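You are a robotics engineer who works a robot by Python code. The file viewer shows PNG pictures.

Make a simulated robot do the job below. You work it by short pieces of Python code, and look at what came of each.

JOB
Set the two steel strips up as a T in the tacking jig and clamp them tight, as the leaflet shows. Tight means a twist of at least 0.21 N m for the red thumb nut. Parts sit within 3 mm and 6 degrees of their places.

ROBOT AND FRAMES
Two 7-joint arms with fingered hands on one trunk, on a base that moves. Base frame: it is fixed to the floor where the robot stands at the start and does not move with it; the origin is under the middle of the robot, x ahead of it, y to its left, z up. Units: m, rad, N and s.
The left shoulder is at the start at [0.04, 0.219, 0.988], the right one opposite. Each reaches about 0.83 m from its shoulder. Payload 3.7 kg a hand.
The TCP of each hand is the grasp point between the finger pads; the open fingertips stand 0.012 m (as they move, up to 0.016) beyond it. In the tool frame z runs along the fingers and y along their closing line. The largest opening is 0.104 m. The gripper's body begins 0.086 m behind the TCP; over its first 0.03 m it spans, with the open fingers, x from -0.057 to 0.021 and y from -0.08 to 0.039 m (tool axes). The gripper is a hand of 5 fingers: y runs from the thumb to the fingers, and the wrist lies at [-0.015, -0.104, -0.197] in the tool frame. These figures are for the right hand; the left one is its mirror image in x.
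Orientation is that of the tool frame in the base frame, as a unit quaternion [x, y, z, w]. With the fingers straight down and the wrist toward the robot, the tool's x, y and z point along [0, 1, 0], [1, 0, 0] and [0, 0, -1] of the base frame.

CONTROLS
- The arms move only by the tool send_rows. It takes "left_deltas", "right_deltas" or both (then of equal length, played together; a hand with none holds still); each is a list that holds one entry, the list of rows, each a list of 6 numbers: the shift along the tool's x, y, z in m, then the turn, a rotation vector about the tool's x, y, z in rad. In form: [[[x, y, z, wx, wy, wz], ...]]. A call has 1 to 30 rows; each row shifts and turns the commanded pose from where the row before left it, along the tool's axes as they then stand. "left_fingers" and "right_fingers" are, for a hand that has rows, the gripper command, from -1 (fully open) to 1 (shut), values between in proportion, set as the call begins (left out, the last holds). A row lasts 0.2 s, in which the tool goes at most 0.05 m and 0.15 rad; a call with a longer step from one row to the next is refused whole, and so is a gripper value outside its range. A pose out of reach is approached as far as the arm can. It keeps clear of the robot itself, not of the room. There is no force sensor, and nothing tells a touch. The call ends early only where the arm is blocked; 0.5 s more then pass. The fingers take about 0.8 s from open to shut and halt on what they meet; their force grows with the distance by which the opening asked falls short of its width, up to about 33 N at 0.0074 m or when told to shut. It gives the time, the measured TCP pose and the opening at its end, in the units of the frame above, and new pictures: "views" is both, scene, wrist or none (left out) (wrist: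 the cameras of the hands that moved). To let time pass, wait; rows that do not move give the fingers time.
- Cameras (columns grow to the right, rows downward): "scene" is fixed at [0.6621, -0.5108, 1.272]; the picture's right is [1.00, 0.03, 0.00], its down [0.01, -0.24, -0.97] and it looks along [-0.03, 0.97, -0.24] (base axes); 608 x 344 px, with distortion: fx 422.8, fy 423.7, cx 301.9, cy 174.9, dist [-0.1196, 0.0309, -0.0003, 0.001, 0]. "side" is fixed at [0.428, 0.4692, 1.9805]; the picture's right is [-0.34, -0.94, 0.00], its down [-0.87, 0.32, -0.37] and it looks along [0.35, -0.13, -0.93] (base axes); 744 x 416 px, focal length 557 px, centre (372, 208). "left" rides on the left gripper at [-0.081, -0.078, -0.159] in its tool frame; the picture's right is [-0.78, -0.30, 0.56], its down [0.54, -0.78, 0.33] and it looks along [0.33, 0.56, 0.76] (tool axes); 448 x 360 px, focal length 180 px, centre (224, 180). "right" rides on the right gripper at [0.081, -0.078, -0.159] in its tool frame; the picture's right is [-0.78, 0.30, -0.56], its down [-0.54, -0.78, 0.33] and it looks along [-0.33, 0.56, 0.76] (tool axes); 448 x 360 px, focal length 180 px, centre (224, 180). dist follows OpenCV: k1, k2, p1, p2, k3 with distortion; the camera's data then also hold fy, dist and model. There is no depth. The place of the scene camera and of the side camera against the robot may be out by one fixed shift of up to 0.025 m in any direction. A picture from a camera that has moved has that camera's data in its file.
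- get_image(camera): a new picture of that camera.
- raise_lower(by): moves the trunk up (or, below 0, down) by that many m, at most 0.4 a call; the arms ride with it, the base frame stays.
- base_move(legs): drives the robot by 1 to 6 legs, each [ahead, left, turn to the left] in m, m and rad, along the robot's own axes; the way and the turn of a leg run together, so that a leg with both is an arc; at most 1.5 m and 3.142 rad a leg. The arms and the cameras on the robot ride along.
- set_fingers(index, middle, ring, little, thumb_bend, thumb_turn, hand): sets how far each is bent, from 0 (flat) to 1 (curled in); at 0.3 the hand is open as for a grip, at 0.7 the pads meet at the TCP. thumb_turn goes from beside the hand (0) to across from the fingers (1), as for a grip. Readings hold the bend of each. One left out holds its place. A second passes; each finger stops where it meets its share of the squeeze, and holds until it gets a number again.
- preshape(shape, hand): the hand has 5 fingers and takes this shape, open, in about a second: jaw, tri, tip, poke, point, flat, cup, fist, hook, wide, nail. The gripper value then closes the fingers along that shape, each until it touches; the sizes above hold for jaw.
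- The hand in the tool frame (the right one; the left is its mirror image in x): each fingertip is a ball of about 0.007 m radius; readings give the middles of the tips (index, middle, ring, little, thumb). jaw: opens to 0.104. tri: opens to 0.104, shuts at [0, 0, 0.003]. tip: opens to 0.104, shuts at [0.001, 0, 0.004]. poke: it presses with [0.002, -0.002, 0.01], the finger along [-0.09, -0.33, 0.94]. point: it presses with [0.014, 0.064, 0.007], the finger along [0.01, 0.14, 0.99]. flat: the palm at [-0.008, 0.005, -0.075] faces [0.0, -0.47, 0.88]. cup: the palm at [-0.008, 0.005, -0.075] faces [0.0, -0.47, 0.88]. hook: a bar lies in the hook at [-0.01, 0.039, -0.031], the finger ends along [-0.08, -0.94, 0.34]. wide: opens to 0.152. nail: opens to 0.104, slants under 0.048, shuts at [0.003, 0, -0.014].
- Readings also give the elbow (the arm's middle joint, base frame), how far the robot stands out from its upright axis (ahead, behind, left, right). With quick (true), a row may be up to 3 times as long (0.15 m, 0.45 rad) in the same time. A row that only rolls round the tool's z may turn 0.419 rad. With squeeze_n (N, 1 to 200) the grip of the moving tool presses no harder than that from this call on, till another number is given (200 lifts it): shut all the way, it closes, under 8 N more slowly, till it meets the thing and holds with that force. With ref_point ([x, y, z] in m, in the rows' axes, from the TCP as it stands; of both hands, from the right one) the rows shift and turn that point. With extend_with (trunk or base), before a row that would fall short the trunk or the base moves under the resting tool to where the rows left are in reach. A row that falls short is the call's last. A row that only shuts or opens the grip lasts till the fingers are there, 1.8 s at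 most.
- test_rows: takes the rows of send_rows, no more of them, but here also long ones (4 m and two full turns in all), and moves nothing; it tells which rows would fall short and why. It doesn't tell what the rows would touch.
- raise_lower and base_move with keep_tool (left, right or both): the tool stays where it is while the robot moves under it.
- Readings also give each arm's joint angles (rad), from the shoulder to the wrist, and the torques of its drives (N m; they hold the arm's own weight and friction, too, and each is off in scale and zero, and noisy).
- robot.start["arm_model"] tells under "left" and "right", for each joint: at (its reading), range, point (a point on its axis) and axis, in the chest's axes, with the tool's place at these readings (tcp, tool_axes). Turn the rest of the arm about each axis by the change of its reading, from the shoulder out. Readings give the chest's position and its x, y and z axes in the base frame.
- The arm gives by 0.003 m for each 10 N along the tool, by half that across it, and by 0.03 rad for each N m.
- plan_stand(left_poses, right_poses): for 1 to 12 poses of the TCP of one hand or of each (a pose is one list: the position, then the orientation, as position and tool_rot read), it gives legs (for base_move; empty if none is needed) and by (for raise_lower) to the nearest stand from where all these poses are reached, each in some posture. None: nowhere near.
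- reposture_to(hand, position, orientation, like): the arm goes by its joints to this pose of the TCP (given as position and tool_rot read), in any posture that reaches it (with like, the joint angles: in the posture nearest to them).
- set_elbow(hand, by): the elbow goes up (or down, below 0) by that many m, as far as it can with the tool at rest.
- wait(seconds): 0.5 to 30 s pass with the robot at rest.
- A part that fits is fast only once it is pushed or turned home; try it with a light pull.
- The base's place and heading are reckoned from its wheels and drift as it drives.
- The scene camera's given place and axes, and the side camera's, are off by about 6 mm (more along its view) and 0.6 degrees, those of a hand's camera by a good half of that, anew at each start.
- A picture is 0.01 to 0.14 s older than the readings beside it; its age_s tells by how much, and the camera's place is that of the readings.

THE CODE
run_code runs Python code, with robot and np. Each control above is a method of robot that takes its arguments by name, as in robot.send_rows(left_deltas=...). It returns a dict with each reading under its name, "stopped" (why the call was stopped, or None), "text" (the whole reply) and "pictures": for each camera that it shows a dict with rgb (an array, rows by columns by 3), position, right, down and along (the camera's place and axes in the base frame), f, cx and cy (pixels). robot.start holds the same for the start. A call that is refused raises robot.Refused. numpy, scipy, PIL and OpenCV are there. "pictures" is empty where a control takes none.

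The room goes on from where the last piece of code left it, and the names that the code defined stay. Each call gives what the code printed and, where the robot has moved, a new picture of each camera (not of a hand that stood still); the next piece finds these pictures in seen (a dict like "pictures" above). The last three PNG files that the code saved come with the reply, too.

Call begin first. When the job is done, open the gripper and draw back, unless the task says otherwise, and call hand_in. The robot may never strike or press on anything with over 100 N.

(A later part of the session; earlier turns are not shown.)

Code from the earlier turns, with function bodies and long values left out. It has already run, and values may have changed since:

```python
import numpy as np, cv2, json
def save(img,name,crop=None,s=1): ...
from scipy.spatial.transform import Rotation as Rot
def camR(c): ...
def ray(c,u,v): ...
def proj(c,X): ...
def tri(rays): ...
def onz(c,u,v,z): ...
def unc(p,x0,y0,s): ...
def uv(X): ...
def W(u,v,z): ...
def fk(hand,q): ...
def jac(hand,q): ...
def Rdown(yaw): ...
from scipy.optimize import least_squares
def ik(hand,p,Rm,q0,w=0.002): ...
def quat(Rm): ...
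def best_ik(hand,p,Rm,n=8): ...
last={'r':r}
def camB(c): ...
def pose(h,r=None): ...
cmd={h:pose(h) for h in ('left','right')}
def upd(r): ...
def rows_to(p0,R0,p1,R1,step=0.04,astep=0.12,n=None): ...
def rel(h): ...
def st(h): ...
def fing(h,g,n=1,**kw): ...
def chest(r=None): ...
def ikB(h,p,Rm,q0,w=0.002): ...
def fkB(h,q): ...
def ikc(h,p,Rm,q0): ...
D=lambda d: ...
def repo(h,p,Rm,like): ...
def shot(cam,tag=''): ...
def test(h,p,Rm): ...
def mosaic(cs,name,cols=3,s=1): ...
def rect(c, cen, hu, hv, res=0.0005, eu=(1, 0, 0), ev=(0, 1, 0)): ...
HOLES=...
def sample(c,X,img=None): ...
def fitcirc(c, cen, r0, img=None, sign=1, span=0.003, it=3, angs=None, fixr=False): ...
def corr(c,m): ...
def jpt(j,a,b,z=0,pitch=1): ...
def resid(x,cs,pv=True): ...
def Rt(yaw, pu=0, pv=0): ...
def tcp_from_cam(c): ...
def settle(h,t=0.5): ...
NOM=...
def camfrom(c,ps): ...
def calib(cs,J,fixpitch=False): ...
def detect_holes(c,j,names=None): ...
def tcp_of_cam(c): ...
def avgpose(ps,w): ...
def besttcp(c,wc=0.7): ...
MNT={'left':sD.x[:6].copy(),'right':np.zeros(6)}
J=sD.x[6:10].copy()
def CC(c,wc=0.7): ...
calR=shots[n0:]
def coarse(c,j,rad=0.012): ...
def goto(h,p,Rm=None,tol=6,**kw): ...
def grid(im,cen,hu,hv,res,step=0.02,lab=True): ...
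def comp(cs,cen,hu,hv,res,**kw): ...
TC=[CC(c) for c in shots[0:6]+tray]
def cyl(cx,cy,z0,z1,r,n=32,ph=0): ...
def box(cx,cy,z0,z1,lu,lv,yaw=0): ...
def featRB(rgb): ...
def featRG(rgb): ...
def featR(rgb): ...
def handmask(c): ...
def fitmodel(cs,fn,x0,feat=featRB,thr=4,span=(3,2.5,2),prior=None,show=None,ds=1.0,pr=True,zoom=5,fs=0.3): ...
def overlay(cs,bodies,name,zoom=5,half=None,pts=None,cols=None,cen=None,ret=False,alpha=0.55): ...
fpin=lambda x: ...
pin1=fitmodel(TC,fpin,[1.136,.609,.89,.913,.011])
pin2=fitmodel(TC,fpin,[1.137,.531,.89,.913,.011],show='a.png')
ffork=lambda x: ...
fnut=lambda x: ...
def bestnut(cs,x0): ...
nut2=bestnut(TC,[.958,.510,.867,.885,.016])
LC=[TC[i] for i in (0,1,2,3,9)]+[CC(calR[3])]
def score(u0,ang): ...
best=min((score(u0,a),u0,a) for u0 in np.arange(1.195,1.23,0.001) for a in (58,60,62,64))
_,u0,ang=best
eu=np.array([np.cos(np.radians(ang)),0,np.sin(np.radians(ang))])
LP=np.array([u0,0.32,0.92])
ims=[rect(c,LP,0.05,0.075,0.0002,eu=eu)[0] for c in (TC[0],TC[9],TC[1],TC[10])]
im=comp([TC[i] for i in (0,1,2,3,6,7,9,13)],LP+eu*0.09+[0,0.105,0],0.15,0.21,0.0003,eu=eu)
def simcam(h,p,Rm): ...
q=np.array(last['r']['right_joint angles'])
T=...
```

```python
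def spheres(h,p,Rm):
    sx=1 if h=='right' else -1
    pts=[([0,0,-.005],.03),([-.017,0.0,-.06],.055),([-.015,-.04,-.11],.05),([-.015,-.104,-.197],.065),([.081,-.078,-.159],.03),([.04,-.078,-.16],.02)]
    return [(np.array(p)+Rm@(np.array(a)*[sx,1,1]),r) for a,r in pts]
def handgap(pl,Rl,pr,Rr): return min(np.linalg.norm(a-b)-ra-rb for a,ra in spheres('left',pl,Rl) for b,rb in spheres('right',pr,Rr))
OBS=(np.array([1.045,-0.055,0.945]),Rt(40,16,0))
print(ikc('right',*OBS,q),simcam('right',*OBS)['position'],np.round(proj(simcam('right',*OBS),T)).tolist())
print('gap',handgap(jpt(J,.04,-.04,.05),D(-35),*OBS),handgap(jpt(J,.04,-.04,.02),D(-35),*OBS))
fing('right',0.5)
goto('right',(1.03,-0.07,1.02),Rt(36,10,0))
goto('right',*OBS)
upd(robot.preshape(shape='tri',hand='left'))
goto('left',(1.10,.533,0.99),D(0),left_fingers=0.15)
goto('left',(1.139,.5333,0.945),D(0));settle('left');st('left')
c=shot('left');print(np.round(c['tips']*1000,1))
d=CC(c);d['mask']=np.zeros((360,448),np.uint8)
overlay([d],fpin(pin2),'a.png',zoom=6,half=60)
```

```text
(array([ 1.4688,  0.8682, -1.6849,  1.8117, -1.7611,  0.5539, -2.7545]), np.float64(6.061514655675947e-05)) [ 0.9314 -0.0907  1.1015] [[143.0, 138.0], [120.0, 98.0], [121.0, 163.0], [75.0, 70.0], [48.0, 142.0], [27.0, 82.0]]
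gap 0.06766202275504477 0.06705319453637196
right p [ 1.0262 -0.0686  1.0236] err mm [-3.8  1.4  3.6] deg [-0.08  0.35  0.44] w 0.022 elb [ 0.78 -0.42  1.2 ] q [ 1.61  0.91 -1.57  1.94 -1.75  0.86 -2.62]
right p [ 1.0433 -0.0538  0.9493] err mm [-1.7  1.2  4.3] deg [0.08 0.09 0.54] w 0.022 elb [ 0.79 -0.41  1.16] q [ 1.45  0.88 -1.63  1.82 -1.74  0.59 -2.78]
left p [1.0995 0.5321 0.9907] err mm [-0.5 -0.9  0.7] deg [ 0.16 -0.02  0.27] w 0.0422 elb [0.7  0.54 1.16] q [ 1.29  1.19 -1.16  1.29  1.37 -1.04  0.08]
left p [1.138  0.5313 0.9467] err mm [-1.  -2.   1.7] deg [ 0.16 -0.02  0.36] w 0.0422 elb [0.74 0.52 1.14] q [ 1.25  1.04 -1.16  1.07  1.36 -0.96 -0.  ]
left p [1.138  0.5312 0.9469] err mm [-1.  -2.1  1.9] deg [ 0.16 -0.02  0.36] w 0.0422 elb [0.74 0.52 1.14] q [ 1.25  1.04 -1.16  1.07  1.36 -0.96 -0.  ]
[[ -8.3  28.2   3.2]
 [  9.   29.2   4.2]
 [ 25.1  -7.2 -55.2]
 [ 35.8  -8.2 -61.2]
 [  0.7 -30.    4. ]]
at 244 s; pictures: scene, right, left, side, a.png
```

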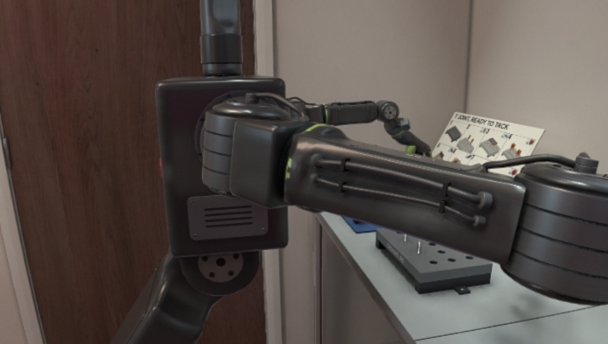

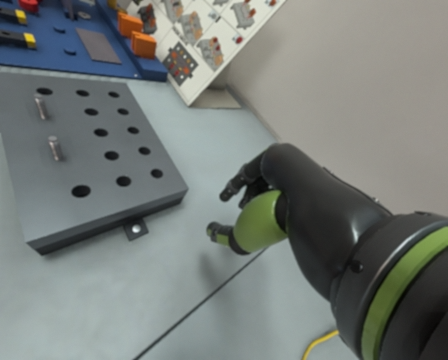

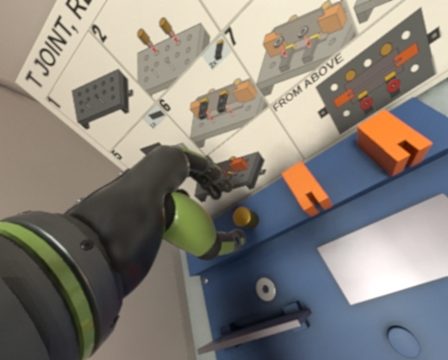

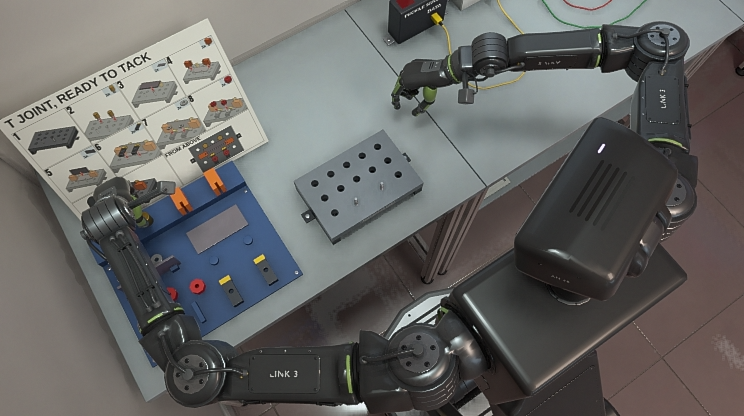

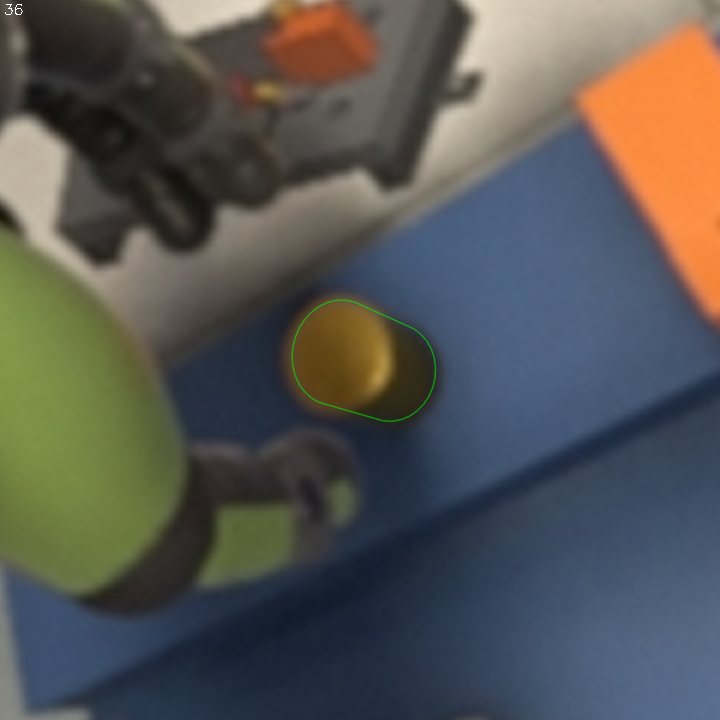

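```python
NOM_MASK=np.zeros((360,448),np.uint8)
def sync(h,wc=0.3,tag=''):
    settle(h);c=shot(h,tag);b=besttcp(c,wc);cmd[h]=b;c['cmd']=(b[0].copy(),b[1].copy())
    d=CC(c);d['mask']=NOM_MASK;return d
def look(h,tag='',wc=0.0):
    c=shot(h,tag);d=CC(c,wc);d['mask']=NOM_MASK;return d
def tips(h='left'): 
    t=np.array(last['r'][h+'_fingertips'])*1000;print(' tips i,m,t',np.round(t[[0,1,4]],1).tolist(),'w',last['r'][h+'_grip_width'],'bend',last['r'][h+'_bend'])
sync('right');sync('left')
goto('left',(1.139,.5335,0.925),D(0),step=0.01)
sync('left')
goto('left',(1.139,.5335,0.906),D(0),step=0.008)
d0=sync('left');tips()
fing('left',1,squeeze_n=12);settle('left');st('left');tips()
d1=look('left')
overlay([d0,d1],fpin(pin2),'a.png',zoom=6,half=50)
```

```text
left p [1.1394 0.5313 0.9234] err mm [ 0.4 -2.2 -1.6] deg [ 0.32 -0.04 -0.21] w 0.0422 elb [0.74 0.52 1.13] q [ 1.21  1.02 -1.16  1.04  1.38 -0.92 -0.03]
left p [1.1386 0.5354 0.9072] err mm [-0.4  1.9  1.2] deg [-0.37  0.29 -0.3 ] w 0.0422 elb [0.74 0.52 1.12] q [ 1.17  1.01 -1.15  1.01  1.4  -0.88 -0.06]
 tips i,m,t [[-8.3, 28.2, 3.2], [9.0, 29.2, 4.2], [0.7, -30.0, 4.0]] w 0.0422 bend [0.53, 0.54, 0.95, 0.96, 0.55, 1.0]
left p [1.1377 0.5357 0.9063] err mm [-1.4  0.8 -0.6] deg [-0.06  0.08 -0.14] w 0.0169 elb [0.74 0.52 1.12] q [ 1.17  1.01 -1.15  1.02  1.4  -0.88 -0.06]
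 tips i,m,t [[-8.2, 16.2, 3.7], [9.0, 13.1, 3.8], [-0.2, -16.7, 3.3]] w 0.0169 bend [0.63, 0.66, 1.0, 1.0, 0.63, 1.0]
at 250 s; pictures: scene, left, side, a.png
```

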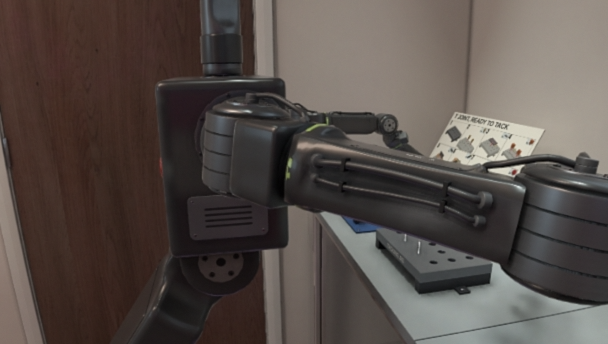

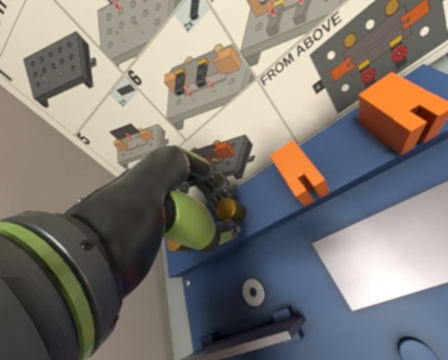

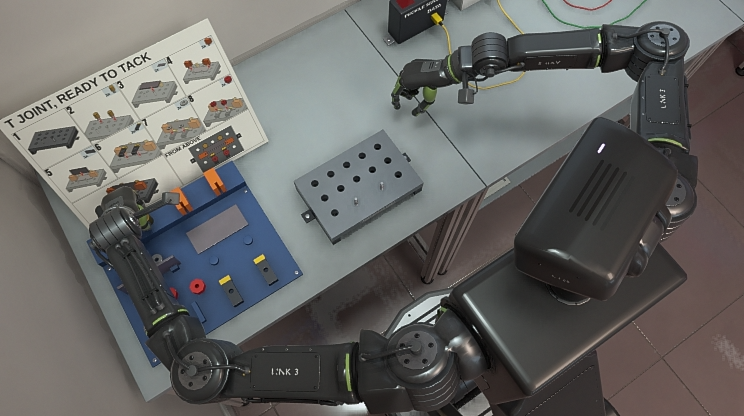

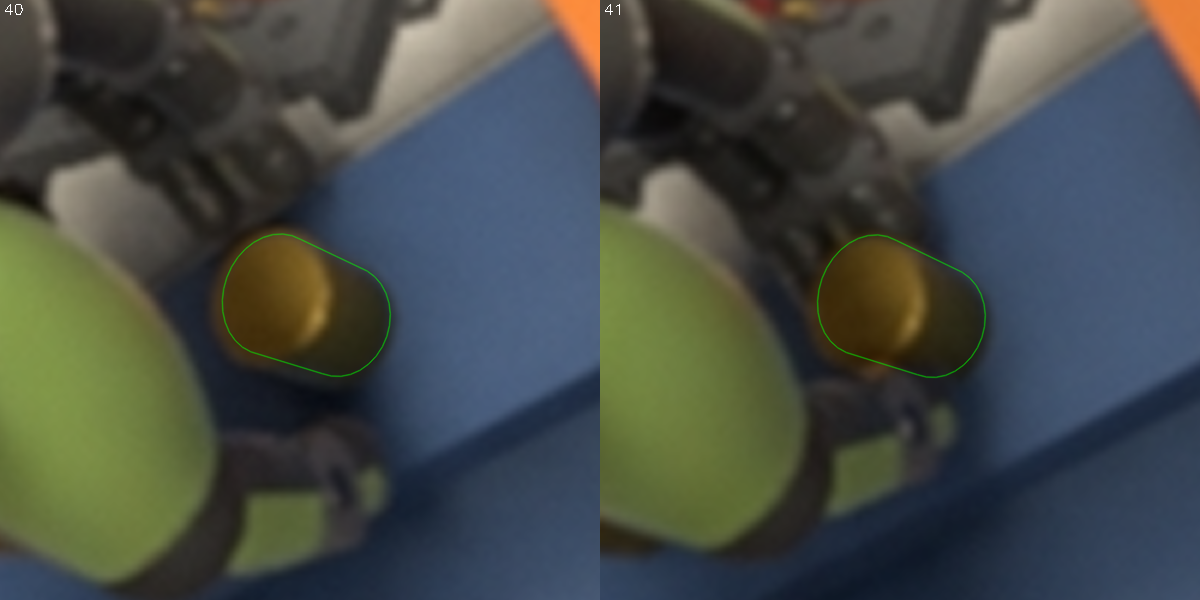

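```python
def mv(h,d,**kw): return goto(h,cmd[h][0]+np.array(d,float),cmd[h][1],**kw)
mv('left',(0,0,0.012),step=0.004);tips()
mv('left',(0,0,0.05),step=0.008);tips()
d1=look('left')
goto('left',(1.10,.50,1.01),D(0))
goto('left',jpt(J,.04,-.04,.085),D(-35),step=0.03);
goto('left',jpt(J,.04,-.04,.055),D(-35),step=0.01);
d2=sync('left');tips();e2=look('right')
p,Rm=d2['best']
overlay([d1],[cyl(*(d1['best'][0][:2]),d1['best'][0][2]-.019,d1['best'][0][2]+.006,.011)],'a.png',zoom=6,half=50)
overlay([d2,e2],[cyl(p[0],p[1],p[2]-.019,p[2]+.006,.011)],'b.png',zoom=6,half=50)
```

```text
left p [1.1382 0.5336 0.9197] err mm [-1.  -1.2  0.8] deg [-0.06  0.08 -0.14] w 0.0166 elb [0.74 0.52 1.13] q [ 1.19  1.02 -1.14  1.03  1.39 -0.91 -0.05]
 tips i,m,t [[-9.1, 15.8, 3.6], [10.3, 11.6, 3.7], [-0.2, -16.7, 3.3]] w 0.0166 bend [0.63, 0.66, 1.0, 1.0, 0.63, 1.0]
left p [1.1373 0.5356 0.9686] err mm [-1.9  0.7 -0.3] deg [-0.08 -0.08  0.02] w 0.017 elb [0.74 0.52 1.15] q [ 1.29  1.04 -1.15  1.06  1.39 -1.01 -0.03]
 tips i,m,t [[-9.7, 14.9, 4.1], [9.9, 12.0, 3.1], [-0.2, -16.7, 3.3]] w 0.017 bend [0.64, 0.66, 1.0, 1.0, 0.63, 1.0]
left p [1.0965 0.4997 1.0092] err mm [-3.5 -0.3 -0.8] deg [ 0.16 -0.02 -0.3 ] w 0.017 elb [0.7  0.54 1.16] q [ 1.31  1.19 -1.13  1.4   1.32 -1.1   0.2 ]
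left p [1.0162 0.0767 0.9863] err mm [-1.2  0.1 -3.2] deg [ 0.04 -0.11 -0.05] w 0.0167 elb [0.84 0.42 1.13] q [ 1.34  0.59 -1.29  1.93  1.02 -1.27  0.7 ]
left p [1.0172 0.0761 0.9568] err mm [-0.3 -0.6 -2.7] deg [ 0.    0.   -0.05] w 0.0167 elb [0.83 0.42 1.11] q [ 1.28  0.59 -1.32  1.92  0.96 -1.22  0.7 ]
 tips i,m,t [[-9.7, 14.9, 4.1], [9.3, 11.7, 3.9], [-0.2, -16.7, 3.3]] w 0.0167 bend [0.64, 0.66, 1.0, 1.0, 0.63, 1.0]
at 260 s; pictures: scene, left, side, a.png, b.png
```

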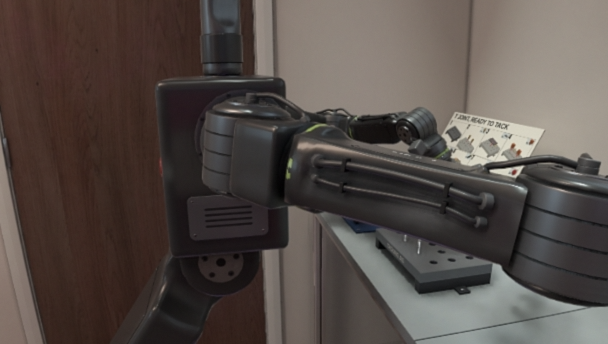

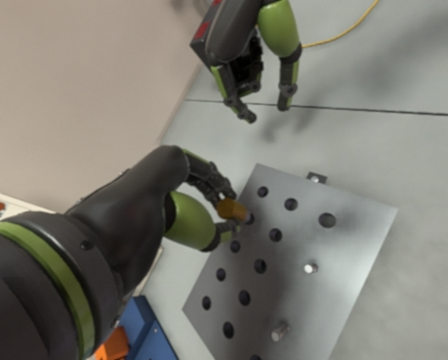

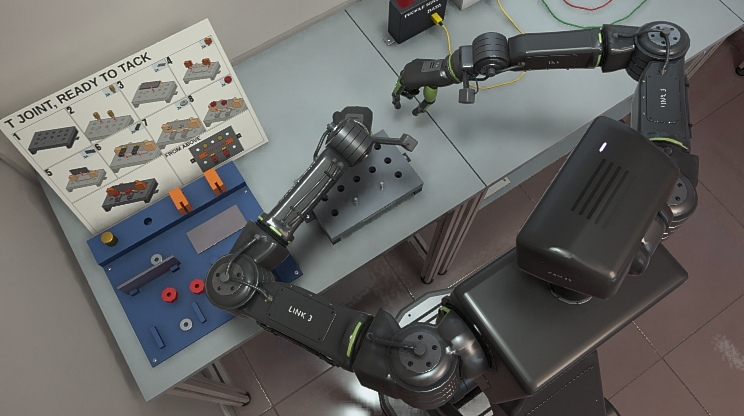

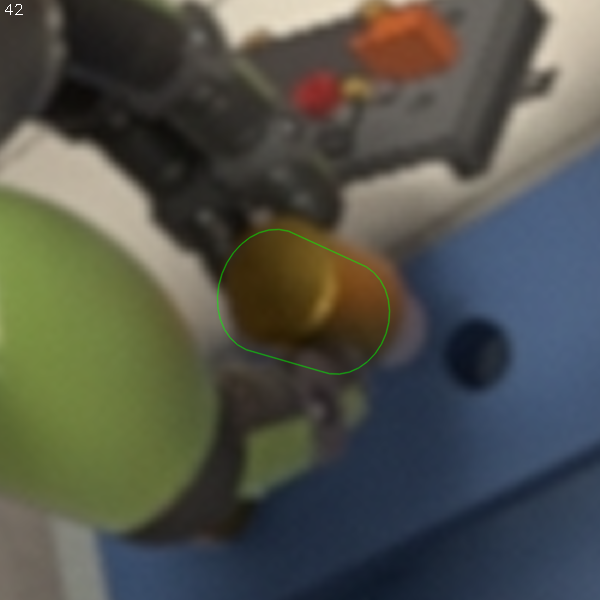

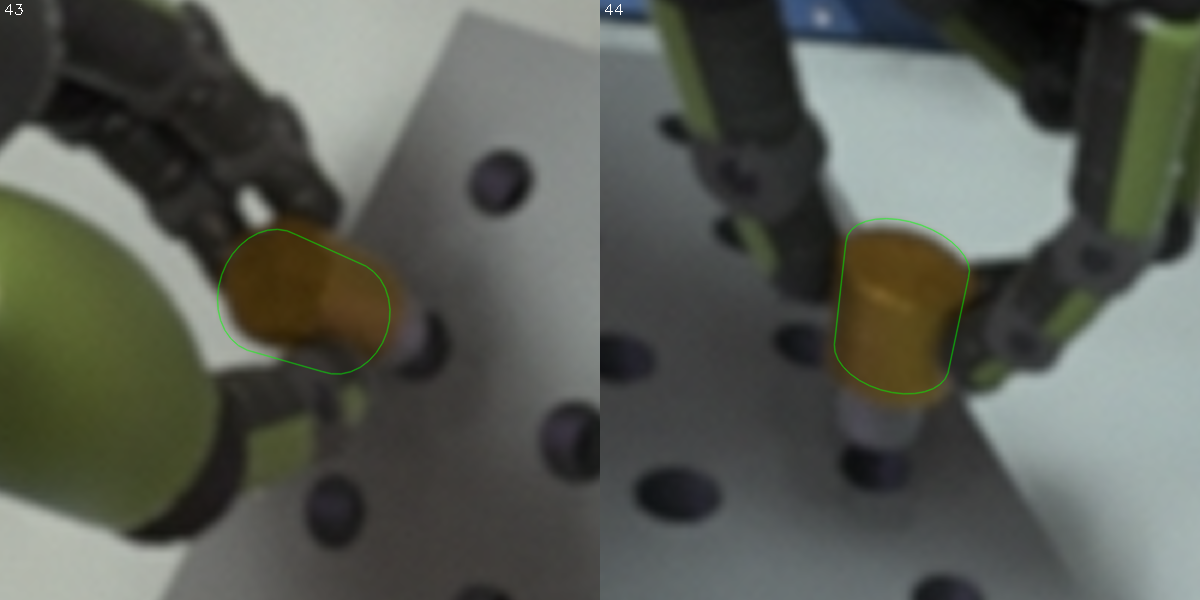

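```python
def refine(c,names=None,extra=None,pr=True):
    d=c
    for it in range(2):
        hs=detect_holes(d,J,names)
        def f(e):
            dd=corr(c,e);out=[]
            for k,v in hs.items(): out+=list((proj(dd,jpt(J,*HOLES[k]))[0]-v[0])/0.15)
            return np.r_[out,e[:3]/0.001,e[3:]/0.003]
        s_=least_squares(f,np.zeros(6),x_scale=1e-3,loss='soft_l1',f_scale=1.5);d=corr(c,s_.x)
    if pr: print(' refine',c['cam'],list(hs),np.round(s_.x*1000,1),'res',round(float(np.sqrt(np.mean(s_.fun[:-6]**2))*0.15),2) if len(hs) else None)
    return d
def place(pts,x):
    # x: position(3), rotvec(3)
    return Rot.from_rotvec(x[3:6]).apply(pts)+x[:3]
def toJ(p): return Rot.from_rotvec([0,0,-J[3]]).apply(np.array(p)-J[:3])
dl,dr=refine(d2),refine(e2)
def fpin2(x): return [place(cyl(0,0,0,x[5],x[6]),np.r_[x[:5],0])]
xp=fitmodel([dl,dr],fpin2,[p[0],p[1]-.001,p[2]-.021,0,0,.025,.0115],thr=2.5,prior=[1,1,1,.1,.1,.002,.001],span=(4,3,2,2))
print('head bottom in jig frame',toJ(xp[:3])*1000,'tilt',np.degrees(xp[3:5]))
def pinbodies(x,L=.015): return fpin2(x)+[place(cyl(0,0,-L,0,.007),np.r_[x[:5],0])]
overlay([dl,dr],pinbodies(xp)+[cyl(*jpt(J,.04,-.04)[:2],J[2],J[2],.0075)],'a.png',zoom=10,half=32)
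```

```text
refine left ['b1', 'b2', 'b3', 'b5', 'm1', 'm2', 'm3', 'm4', 'm5', 'f5'] [ 0.2 -0.8  0.2 -1.5 -1.4 -0.3] res 0.07
 refine right ['b5', 'm1', 'm2', 'm3', 'm4', 'm5', 'f1', 'f5'] [-0.1 -0.3  0.5 -0.4  1.2  1.6] res 0.04
[1.015  0.074  0.9381 0.0251 0.0141 0.0256 0.0108] n 110 med px 0.2
head bottom in jig frame [ 37.5982 -42.6146  33.5444] tilt [1.4359 0.8095]
at 260 s; pictures: a.png
```

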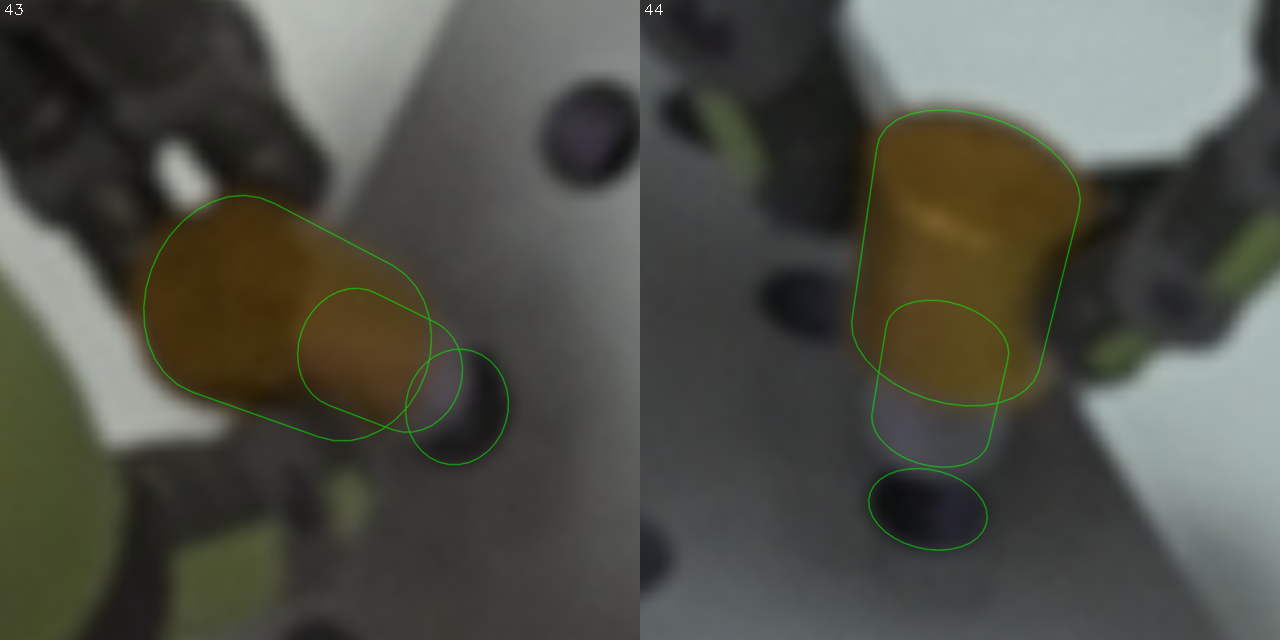

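```python
PINL=.016
def meas_pin(x0,hole,show='a.png'):
    settle('left');dl=refine(look('left'),pr=False);dr=refine(look('right'),pr=False)
    x0=np.array(x0);x0[5:]=[.0255,.011]
    x=fitmodel([dl,dr],fpin2,x0,thr=2.5,prior=[1,1,1,.05,.05,.0007,.0004],span=(4,3,2,2),pr=False)
    tip=place(np.array([0,0,-PINL]),np.r_[x[:5],0])
    print('head bottom',np.round((toJ(x[:3])-[*HOLES[hole],0])*1000,1),'tip',np.round((toJ(tip)-[*HOLES[hole],0])*1000,1),'tilt',np.round(np.degrees(x[3:5]),1),'tcp z',round(dl['best'][0][2],4))
    overlay([dl,dr],pinbodies(x,PINL)+[cyl(*jpt(J,*HOLES[hole])[:2],J[2],J[2],.0075)],show,zoom=8,half=32)
    return x,jpt(J,*HOLES[hole])-tip
dd=np.array([.0026,.0022,-.013]);mv('left',dd,step=0.004)
xp[:3]+=dd
xp,err=meas_pin(xp,'b4')
```

```text
left p [1.0201 0.0781 0.943 ] err mm [ 0.7 -0.8 -1.3] deg [-0.09  0.04 -0.01] w 0.0156 elb [0.83 0.42 1.11] q [ 1.25  0.6  -1.33  1.9   0.94 -1.2   0.69]
head bottom [ 0.3 -0.2 19.8] tip [0.5 0.3 3.8] tilt [ 1.8 -0.8] tcp z 0.9431
at 262 s; pictures: scene, left, side, a.png
```

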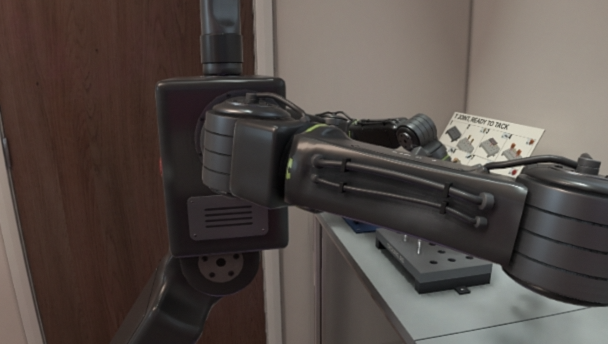

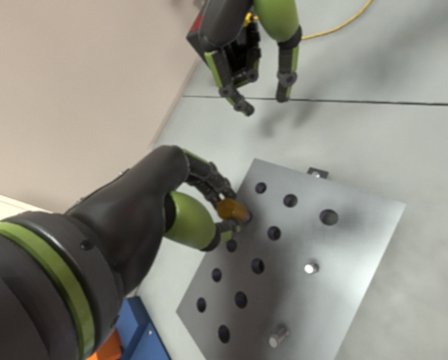

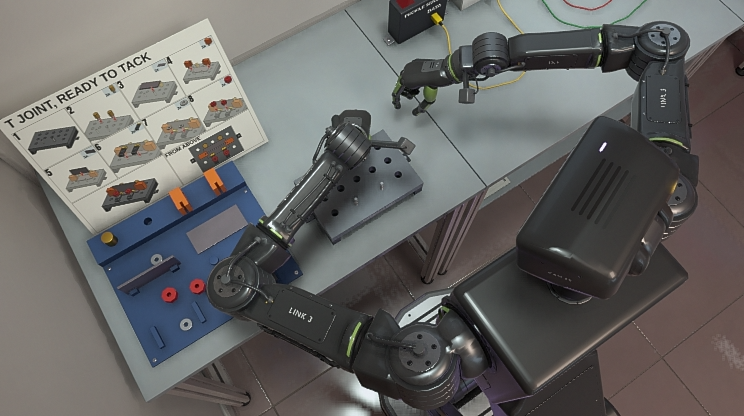

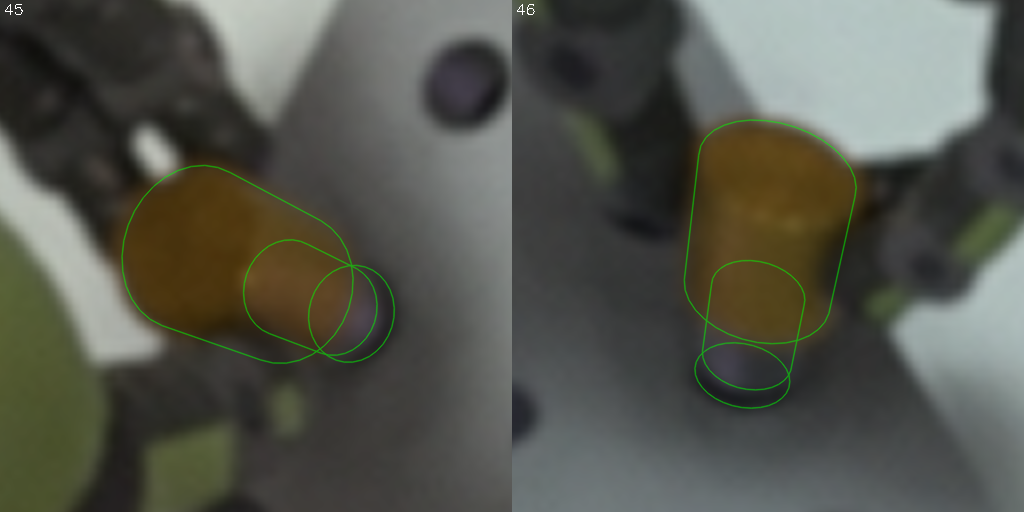

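```python
dd=np.array([-.0004,-.0002,-.009]);mv('left',dd,step=0.002)
xp[:3]+=dd
xp,err=meas_pin(xp,'b4');tips();print(last['r']['left_joint torques'])
```

```text
left p [1.0173 0.0802 0.9365] err mm [-1.7  1.5  1.2] deg [-0.05 -0.06 -0.01] w 0.0155 elb [0.83 0.42 1.1 ] q [ 1.24  0.6  -1.34  1.91  0.92 -1.18  0.7 ]
head bottom [-0.2  0.5 11.8] tip [-0.2  0.7 -4.2] tilt [ 0.5 -0.1] tcp z 0.9361
 tips i,m,t [[-9.7, 14.9, 4.1], [9.3, 11.7, 3.9], [-0.2, -16.7, 3.3]] w 0.0155 bend [0.64, 0.66, 1.0, 1.0, 0.63, 1.0]
[15.57, 1.44, 7.64, 1.86, -0.47, 0.64, -0.12]
at 264 s; pictures: scene, left, side, a.png
```

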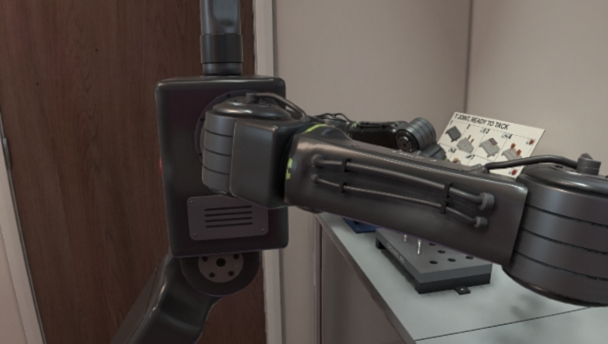

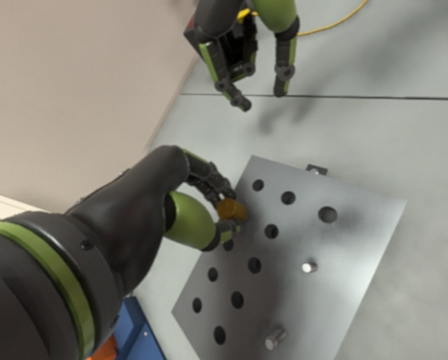

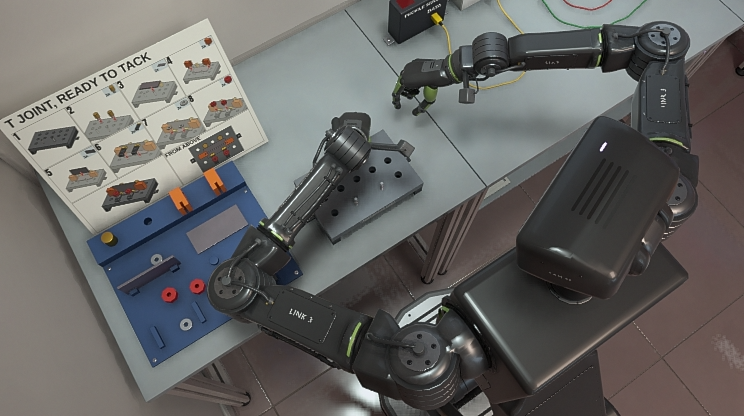

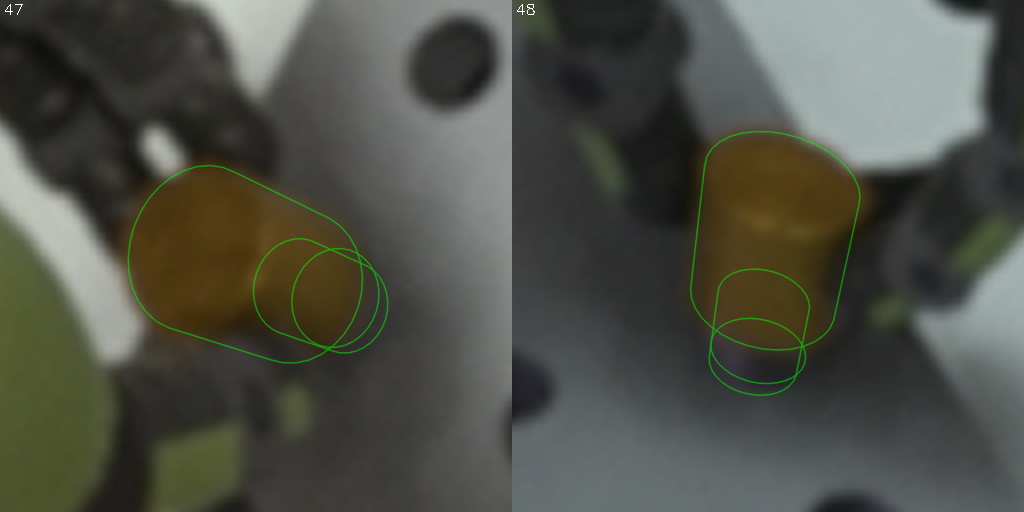

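```python
dd=np.array([0,-.0003,-.007]);mv('left',dd,step=0.002);xp[:3]+=dd
xp,err=meas_pin(xp,'b4','b.png');print(last['r']['left_joint torques'])
dd=np.array([0,0,-.0065]);mv('left',dd,step=0.002);xp[:3]+=dd
xp,err=meas_pin(xp,'b4');tips();print(last['r']['left_joint torques'])
```

```text
left p [1.019  0.0793 0.9297] err mm [-0.1  0.9  1.4] deg [-0.05 -0.06 -0.01] w 0.015 elb [0.83 0.42 1.1 ] q [ 1.24  0.6  -1.36  1.9   0.91 -1.16  0.7 ]
head bottom [-0.   0.3  5.4] tip [ -0.1   0.4 -10.6] tilt [0.7 0.2] tcp z 0.9295
[16.18, 0.54, 8.14, 1.87, -0.59, 0.82, -0.11]
left p [1.0199 0.0792 0.9238] err mm [0.8 0.8 2. ] deg [-0.15 -0.1  -0.01] w 0.015 elb [0.82 0.42 1.1 ] q [ 1.22  0.6  -1.36  1.89  0.9  -1.15  0.7 ]
head bottom [0.3 0.3 1. ] tip [  0.4   0.4 -15. ] tilt [ 0.5 -0.2] tcp z 0.9234
 tips i,m,t [[-9.7, 14.9, 4.1], [9.3, 11.7, 3.9], [0.9, -17.7, 3.2]] w 0.015 bend [0.64, 0.67, 1.0, 1.0, 0.64, 1.0]
[15.12, 0.79, 6.64, 1.24, -0.51, 0.37, -0.14]
at 267 s; pictures: scene, left, side, b.png, a.png
```

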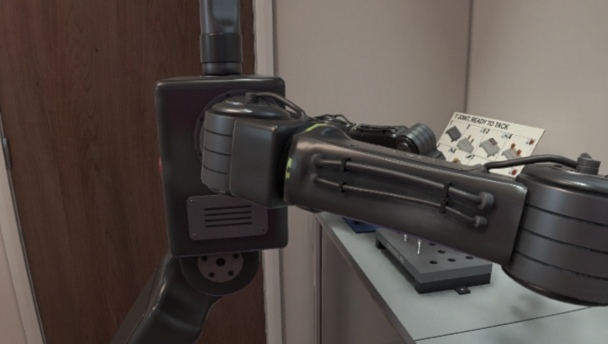

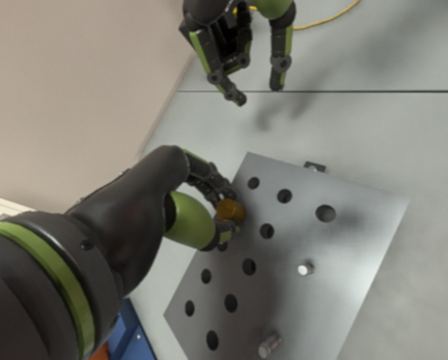

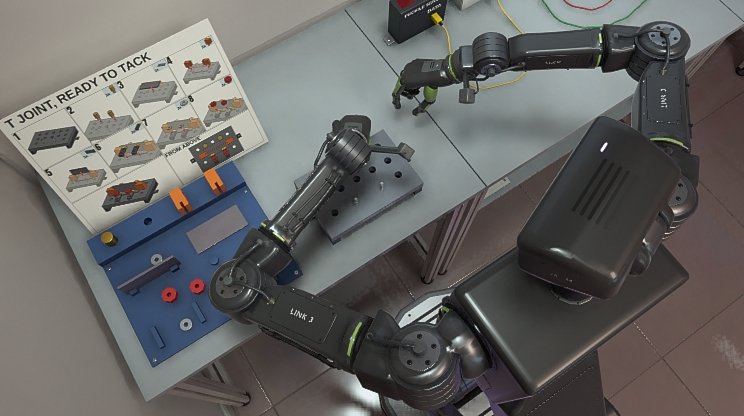

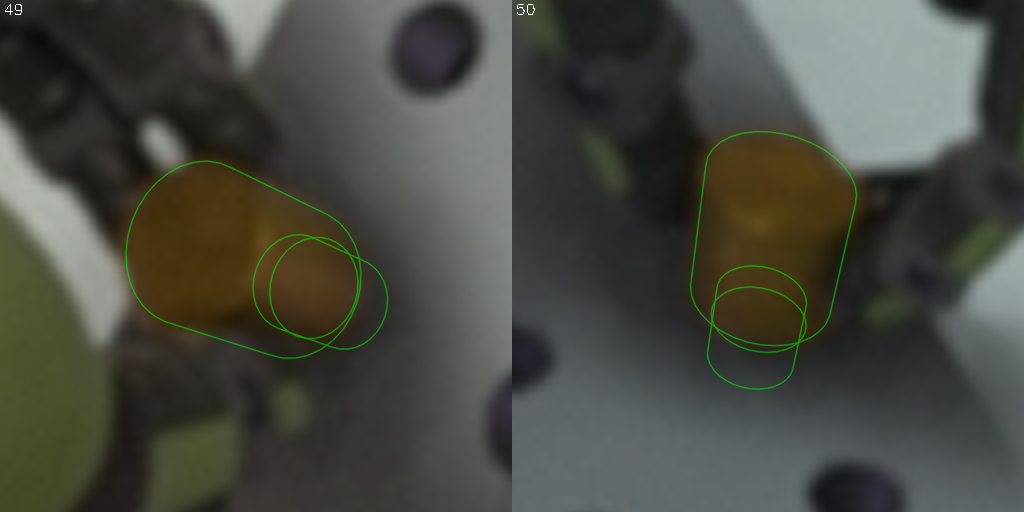

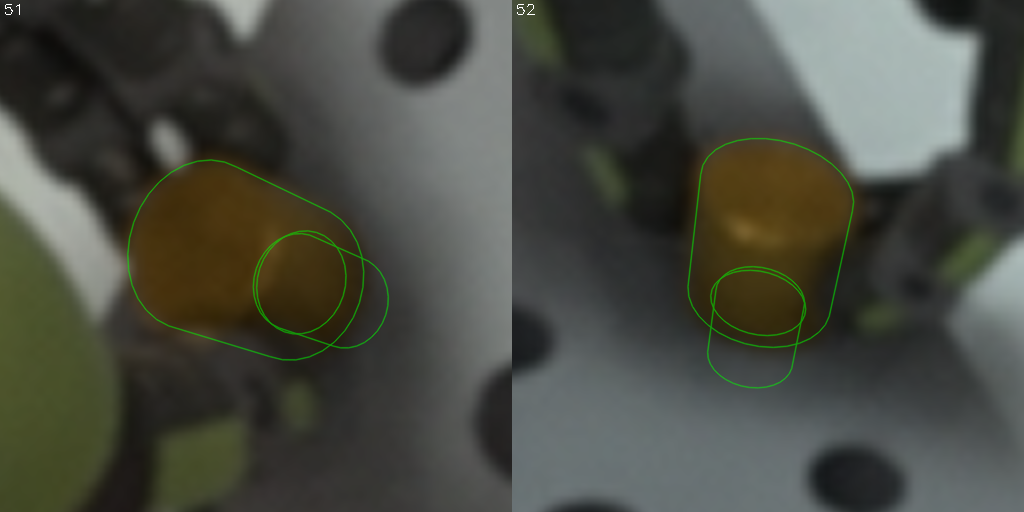

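```python
mv('left',(0,0,-.0025),step=0.001)
xp,err=meas_pin(xp,'b4','b.png');print(last['r']['left_joint torques'])
fing('left',0.2,n=3);tips()
mv('left',(0,0,.05),step=0.015)
xp,err=meas_pin(xp,'b4')
```

```text
left p [1.0199 0.0794 0.9233] err mm [0.9 1.  4. ] deg [-0.15 -0.1  -0.01] w 0.016 elb [0.82 0.42 1.1 ] q [ 1.22  0.6  -1.36  1.89  0.9  -1.15  0.7 ]
head bottom [0.6 0.4 0.8] tip [  0.8   0.6 -15.2] tilt [ 0.6 -0.7] tcp z 0.9233
[14.1, 1.87, 6.01, 1.0, -0.51, 0.23, -0.17]
 tips i,m,t [[-9.2, 28.3, 3.5], [8.2, 27.7, 4.4], [-0.1, -29.1, 2.8]] w 0.0422 bend [0.54, 0.54, 0.95, 0.97, 0.54, 1.0]
left p [1.0187 0.0783 0.9709] err mm [-0.3 -0.2  1.6] deg [-0.05 -0.06 -0.01] w 0.0422 elb [0.83 0.42 1.12] q [ 1.3   0.6  -1.3   1.92  0.99 -1.24  0.69]
head bottom [0.5 0.4 0.6] tip [  0.3   0.3 -15.4] tilt [-0.2  0.6] tcp z 0.9702
at 271 s; pictures: scene, left, side, b.png, a.png
```

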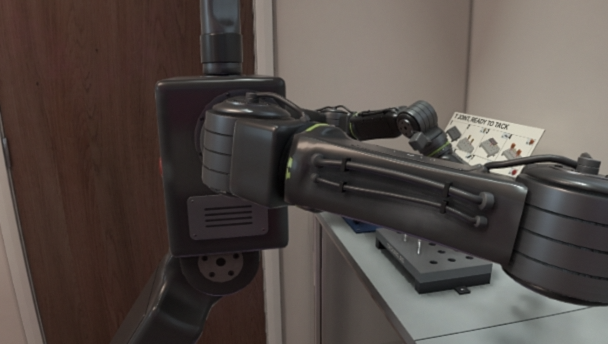

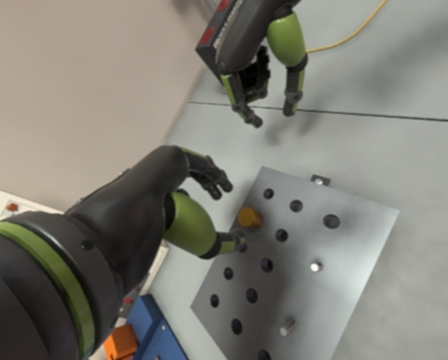

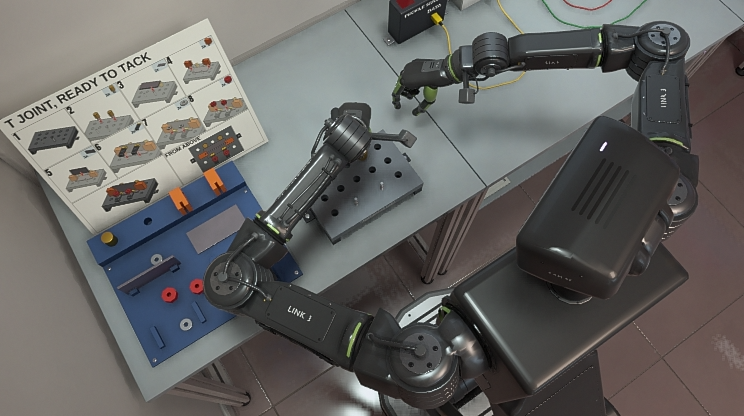

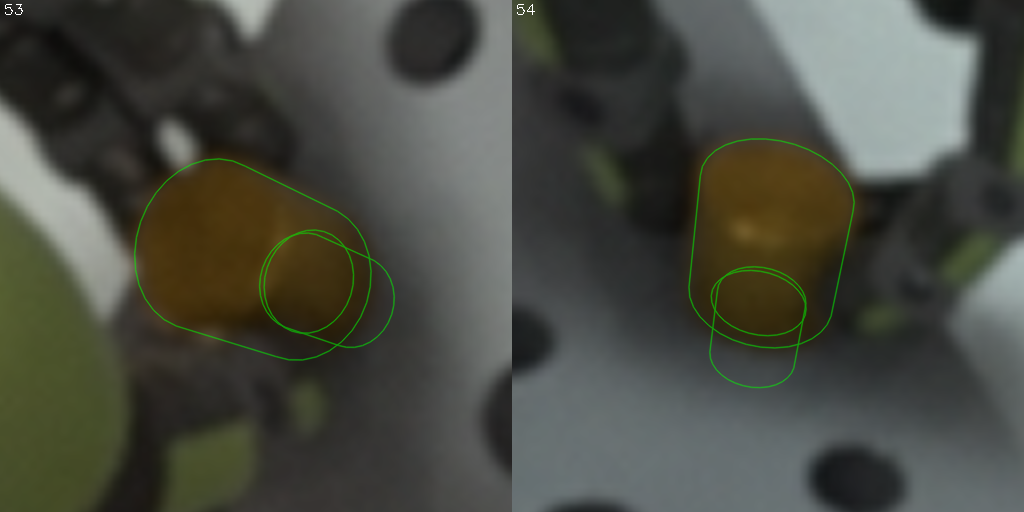

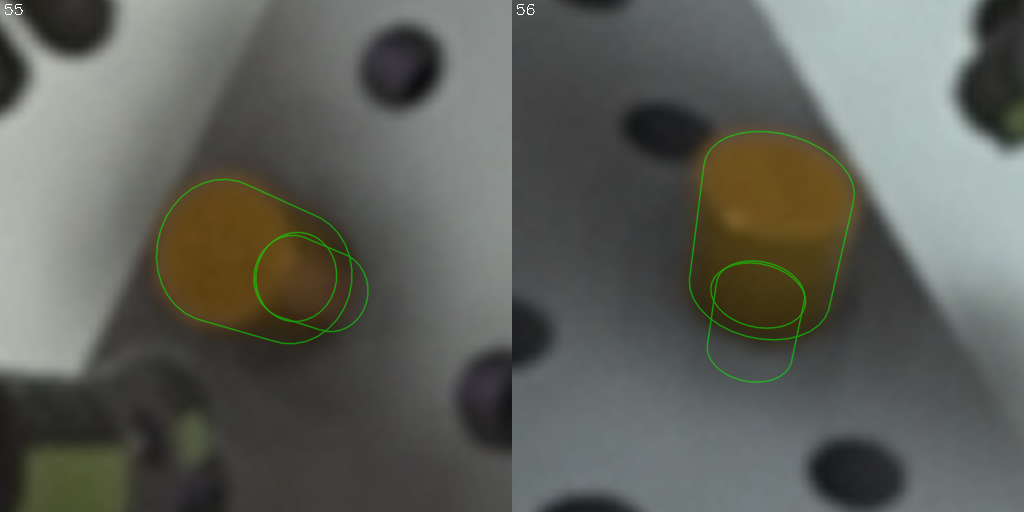

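```python
goto('left',(1.03,.2,1.02),D(-25),quiet=True)
goto('left',(1.10,.58,1.0),D(15),quiet=True)
goto('left',(1.138,.6127,0.95),D(15),step=0.02)
d=sync('left');x=fitmodel([d],fpin,pin1,prior=[1,1,.0003,.0003,.0003])
goto('left',(1.139,.6127,0.925),D(15),step=0.01)
sync('left')
goto('left',(1.139,.6127,0.906),D(15),step=0.006)
d0=sync('left');print(d0['best'][0])
fing('left',1,squeeze_n=12);settle('left');st('left');tips()
d1=look('left')
overlay([d0,d1],fpin(pin1),'a.png',zoom=6,half=40)
```

```text
left p [1.1356 0.613  0.9502] err mm [-2.4  0.3  0.2] deg [-0.16 -0.16  0.12] w 0.0422 elb [0.75 0.52 1.14] q [ 1.26  1.01 -1.11  0.84  1.29 -0.95  0.06]
[1.1385 0.6132 0.888  0.913  0.0114] n 46 med px 0.21
left p [1.1383 0.6138 0.926 ] err mm [-0.7  1.1  1. ] deg [-0.16 -0.16  0.12] w 0.0422 elb [0.75 0.51 1.14] q [ 1.22  0.98 -1.11  0.79  1.3  -0.9   0.03]
left p [1.1379 0.6114 0.9052] err mm [-1.1 -1.3 -0.8] deg [-0.08  0.24  0.12] w 0.0422 elb [0.75 0.51 1.13] q [ 1.18  0.96 -1.1   0.76  1.3  -0.87  0.02]
[1.1392 0.6115 0.9053]
left p [1.1381 0.6118 0.9051] err mm [-1.1  0.2 -0.3] deg [ 0.   -0.02  0.02] w 0.017 elb [0.75 0.51 1.13] q [ 1.19  0.96 -1.1   0.76  1.3  -0.87  0.02]
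 tips i,m,t [[-8.9, 12.8, 4.0], [7.6, 14.7, 4.4], [-0.5, -17.2, 3.0]] w 0.017 bend [0.65, 0.65, 0.99, 1.0, 0.62, 1.0]
at 283 s; pictures: scene, left, side, a.png
```

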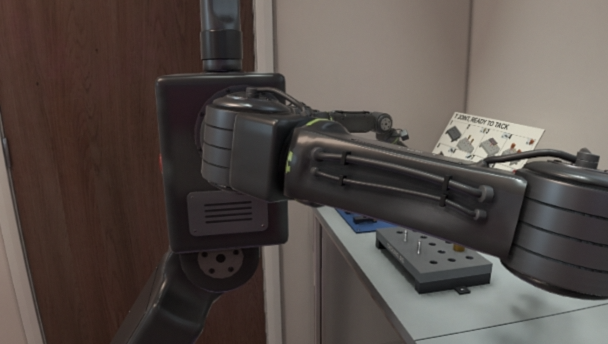

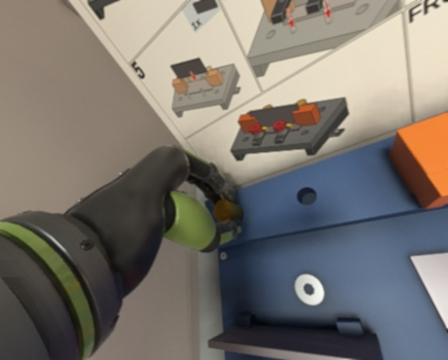

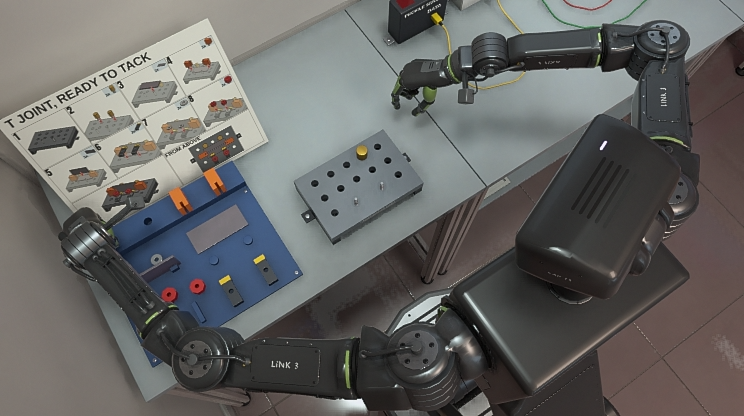

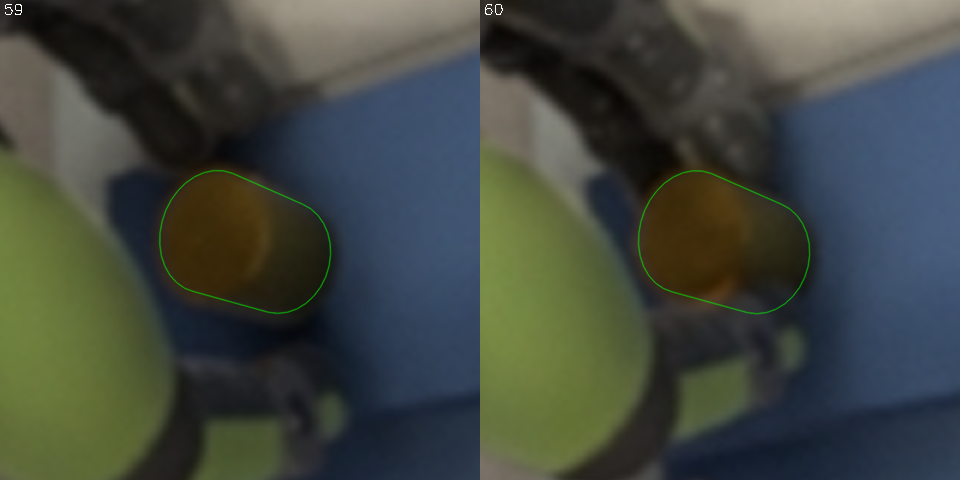

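```python
mv('left',(0,0,0.012),step=0.004,quiet=True)
mv('left',(0,0,0.05),step=0.008,quiet=True);tips()
goto('left',(1.08,.55,1.01),D(10),quiet=True)
goto('left',jpt(J,.04,.04,.09),D(-35),step=0.03,quiet=True)
goto('left',jpt(J,.04,.04,.052),D(-35),step=0.01)
d=sync('left');tips()
p=d['best'][0]
xp,err=meas_pin(np.r_[p[0]-.001,p[1],p[2]-.018,0,0,.0255,.011],'b2','b.png')
dd=np.r_[err[:2],err[2]+.0045];print(dd);mv('left',dd,step=0.004);xp[:3]+=dd
xp,err=meas_pin(xp,'b2')
```

```text
tips i,m,t [[-8.9, 12.8, 4.0], [9.2, 13.7, 3.2], [-1.0, -17.2, 3.3]] w 0.015 bend [0.65, 0.64, 1.0, 1.0, 0.63, 1.0]
left p [1.0142 0.1567 0.9546] err mm [-2.8  0.  -1.9] deg [ 0.19 -0.17 -0.14] w 0.0139 elb [0.78 0.48 1.12] q [ 1.19  0.82 -1.23  1.98  1.04 -1.15  0.53]
 tips i,m,t [[-8.9, 12.8, 4.0], [9.7, 14.0, 3.3], [0.6, -17.7, 2.6]] w 0.0147 bend [0.66, 0.66, 1.0, 1.0, 0.64, 1.0]
head bottom [-0.8  0.7 31.9] tip [ 0.   0.8 15.9] tilt [ 0.5 -2.9] tcp z 0.9553
[-0.     -0.0008 -0.0114]
left p [1.0152 0.1571 0.9438] err mm [ 0.5  0.9 -0.2] deg [ 0.05  0.13 -0.05] w 0.0147 elb [0.79 0.48 1.11] q [ 1.17  0.82 -1.24  1.97  1.02 -1.13  0.52]
head bottom [-0.4  1.  20.9] tip [0.3 1.3 4.9] tilt [ 0.9 -2.5] tcp z 0.9441
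at 295 s; pictures: scene, left, side, b.png, a.png
```

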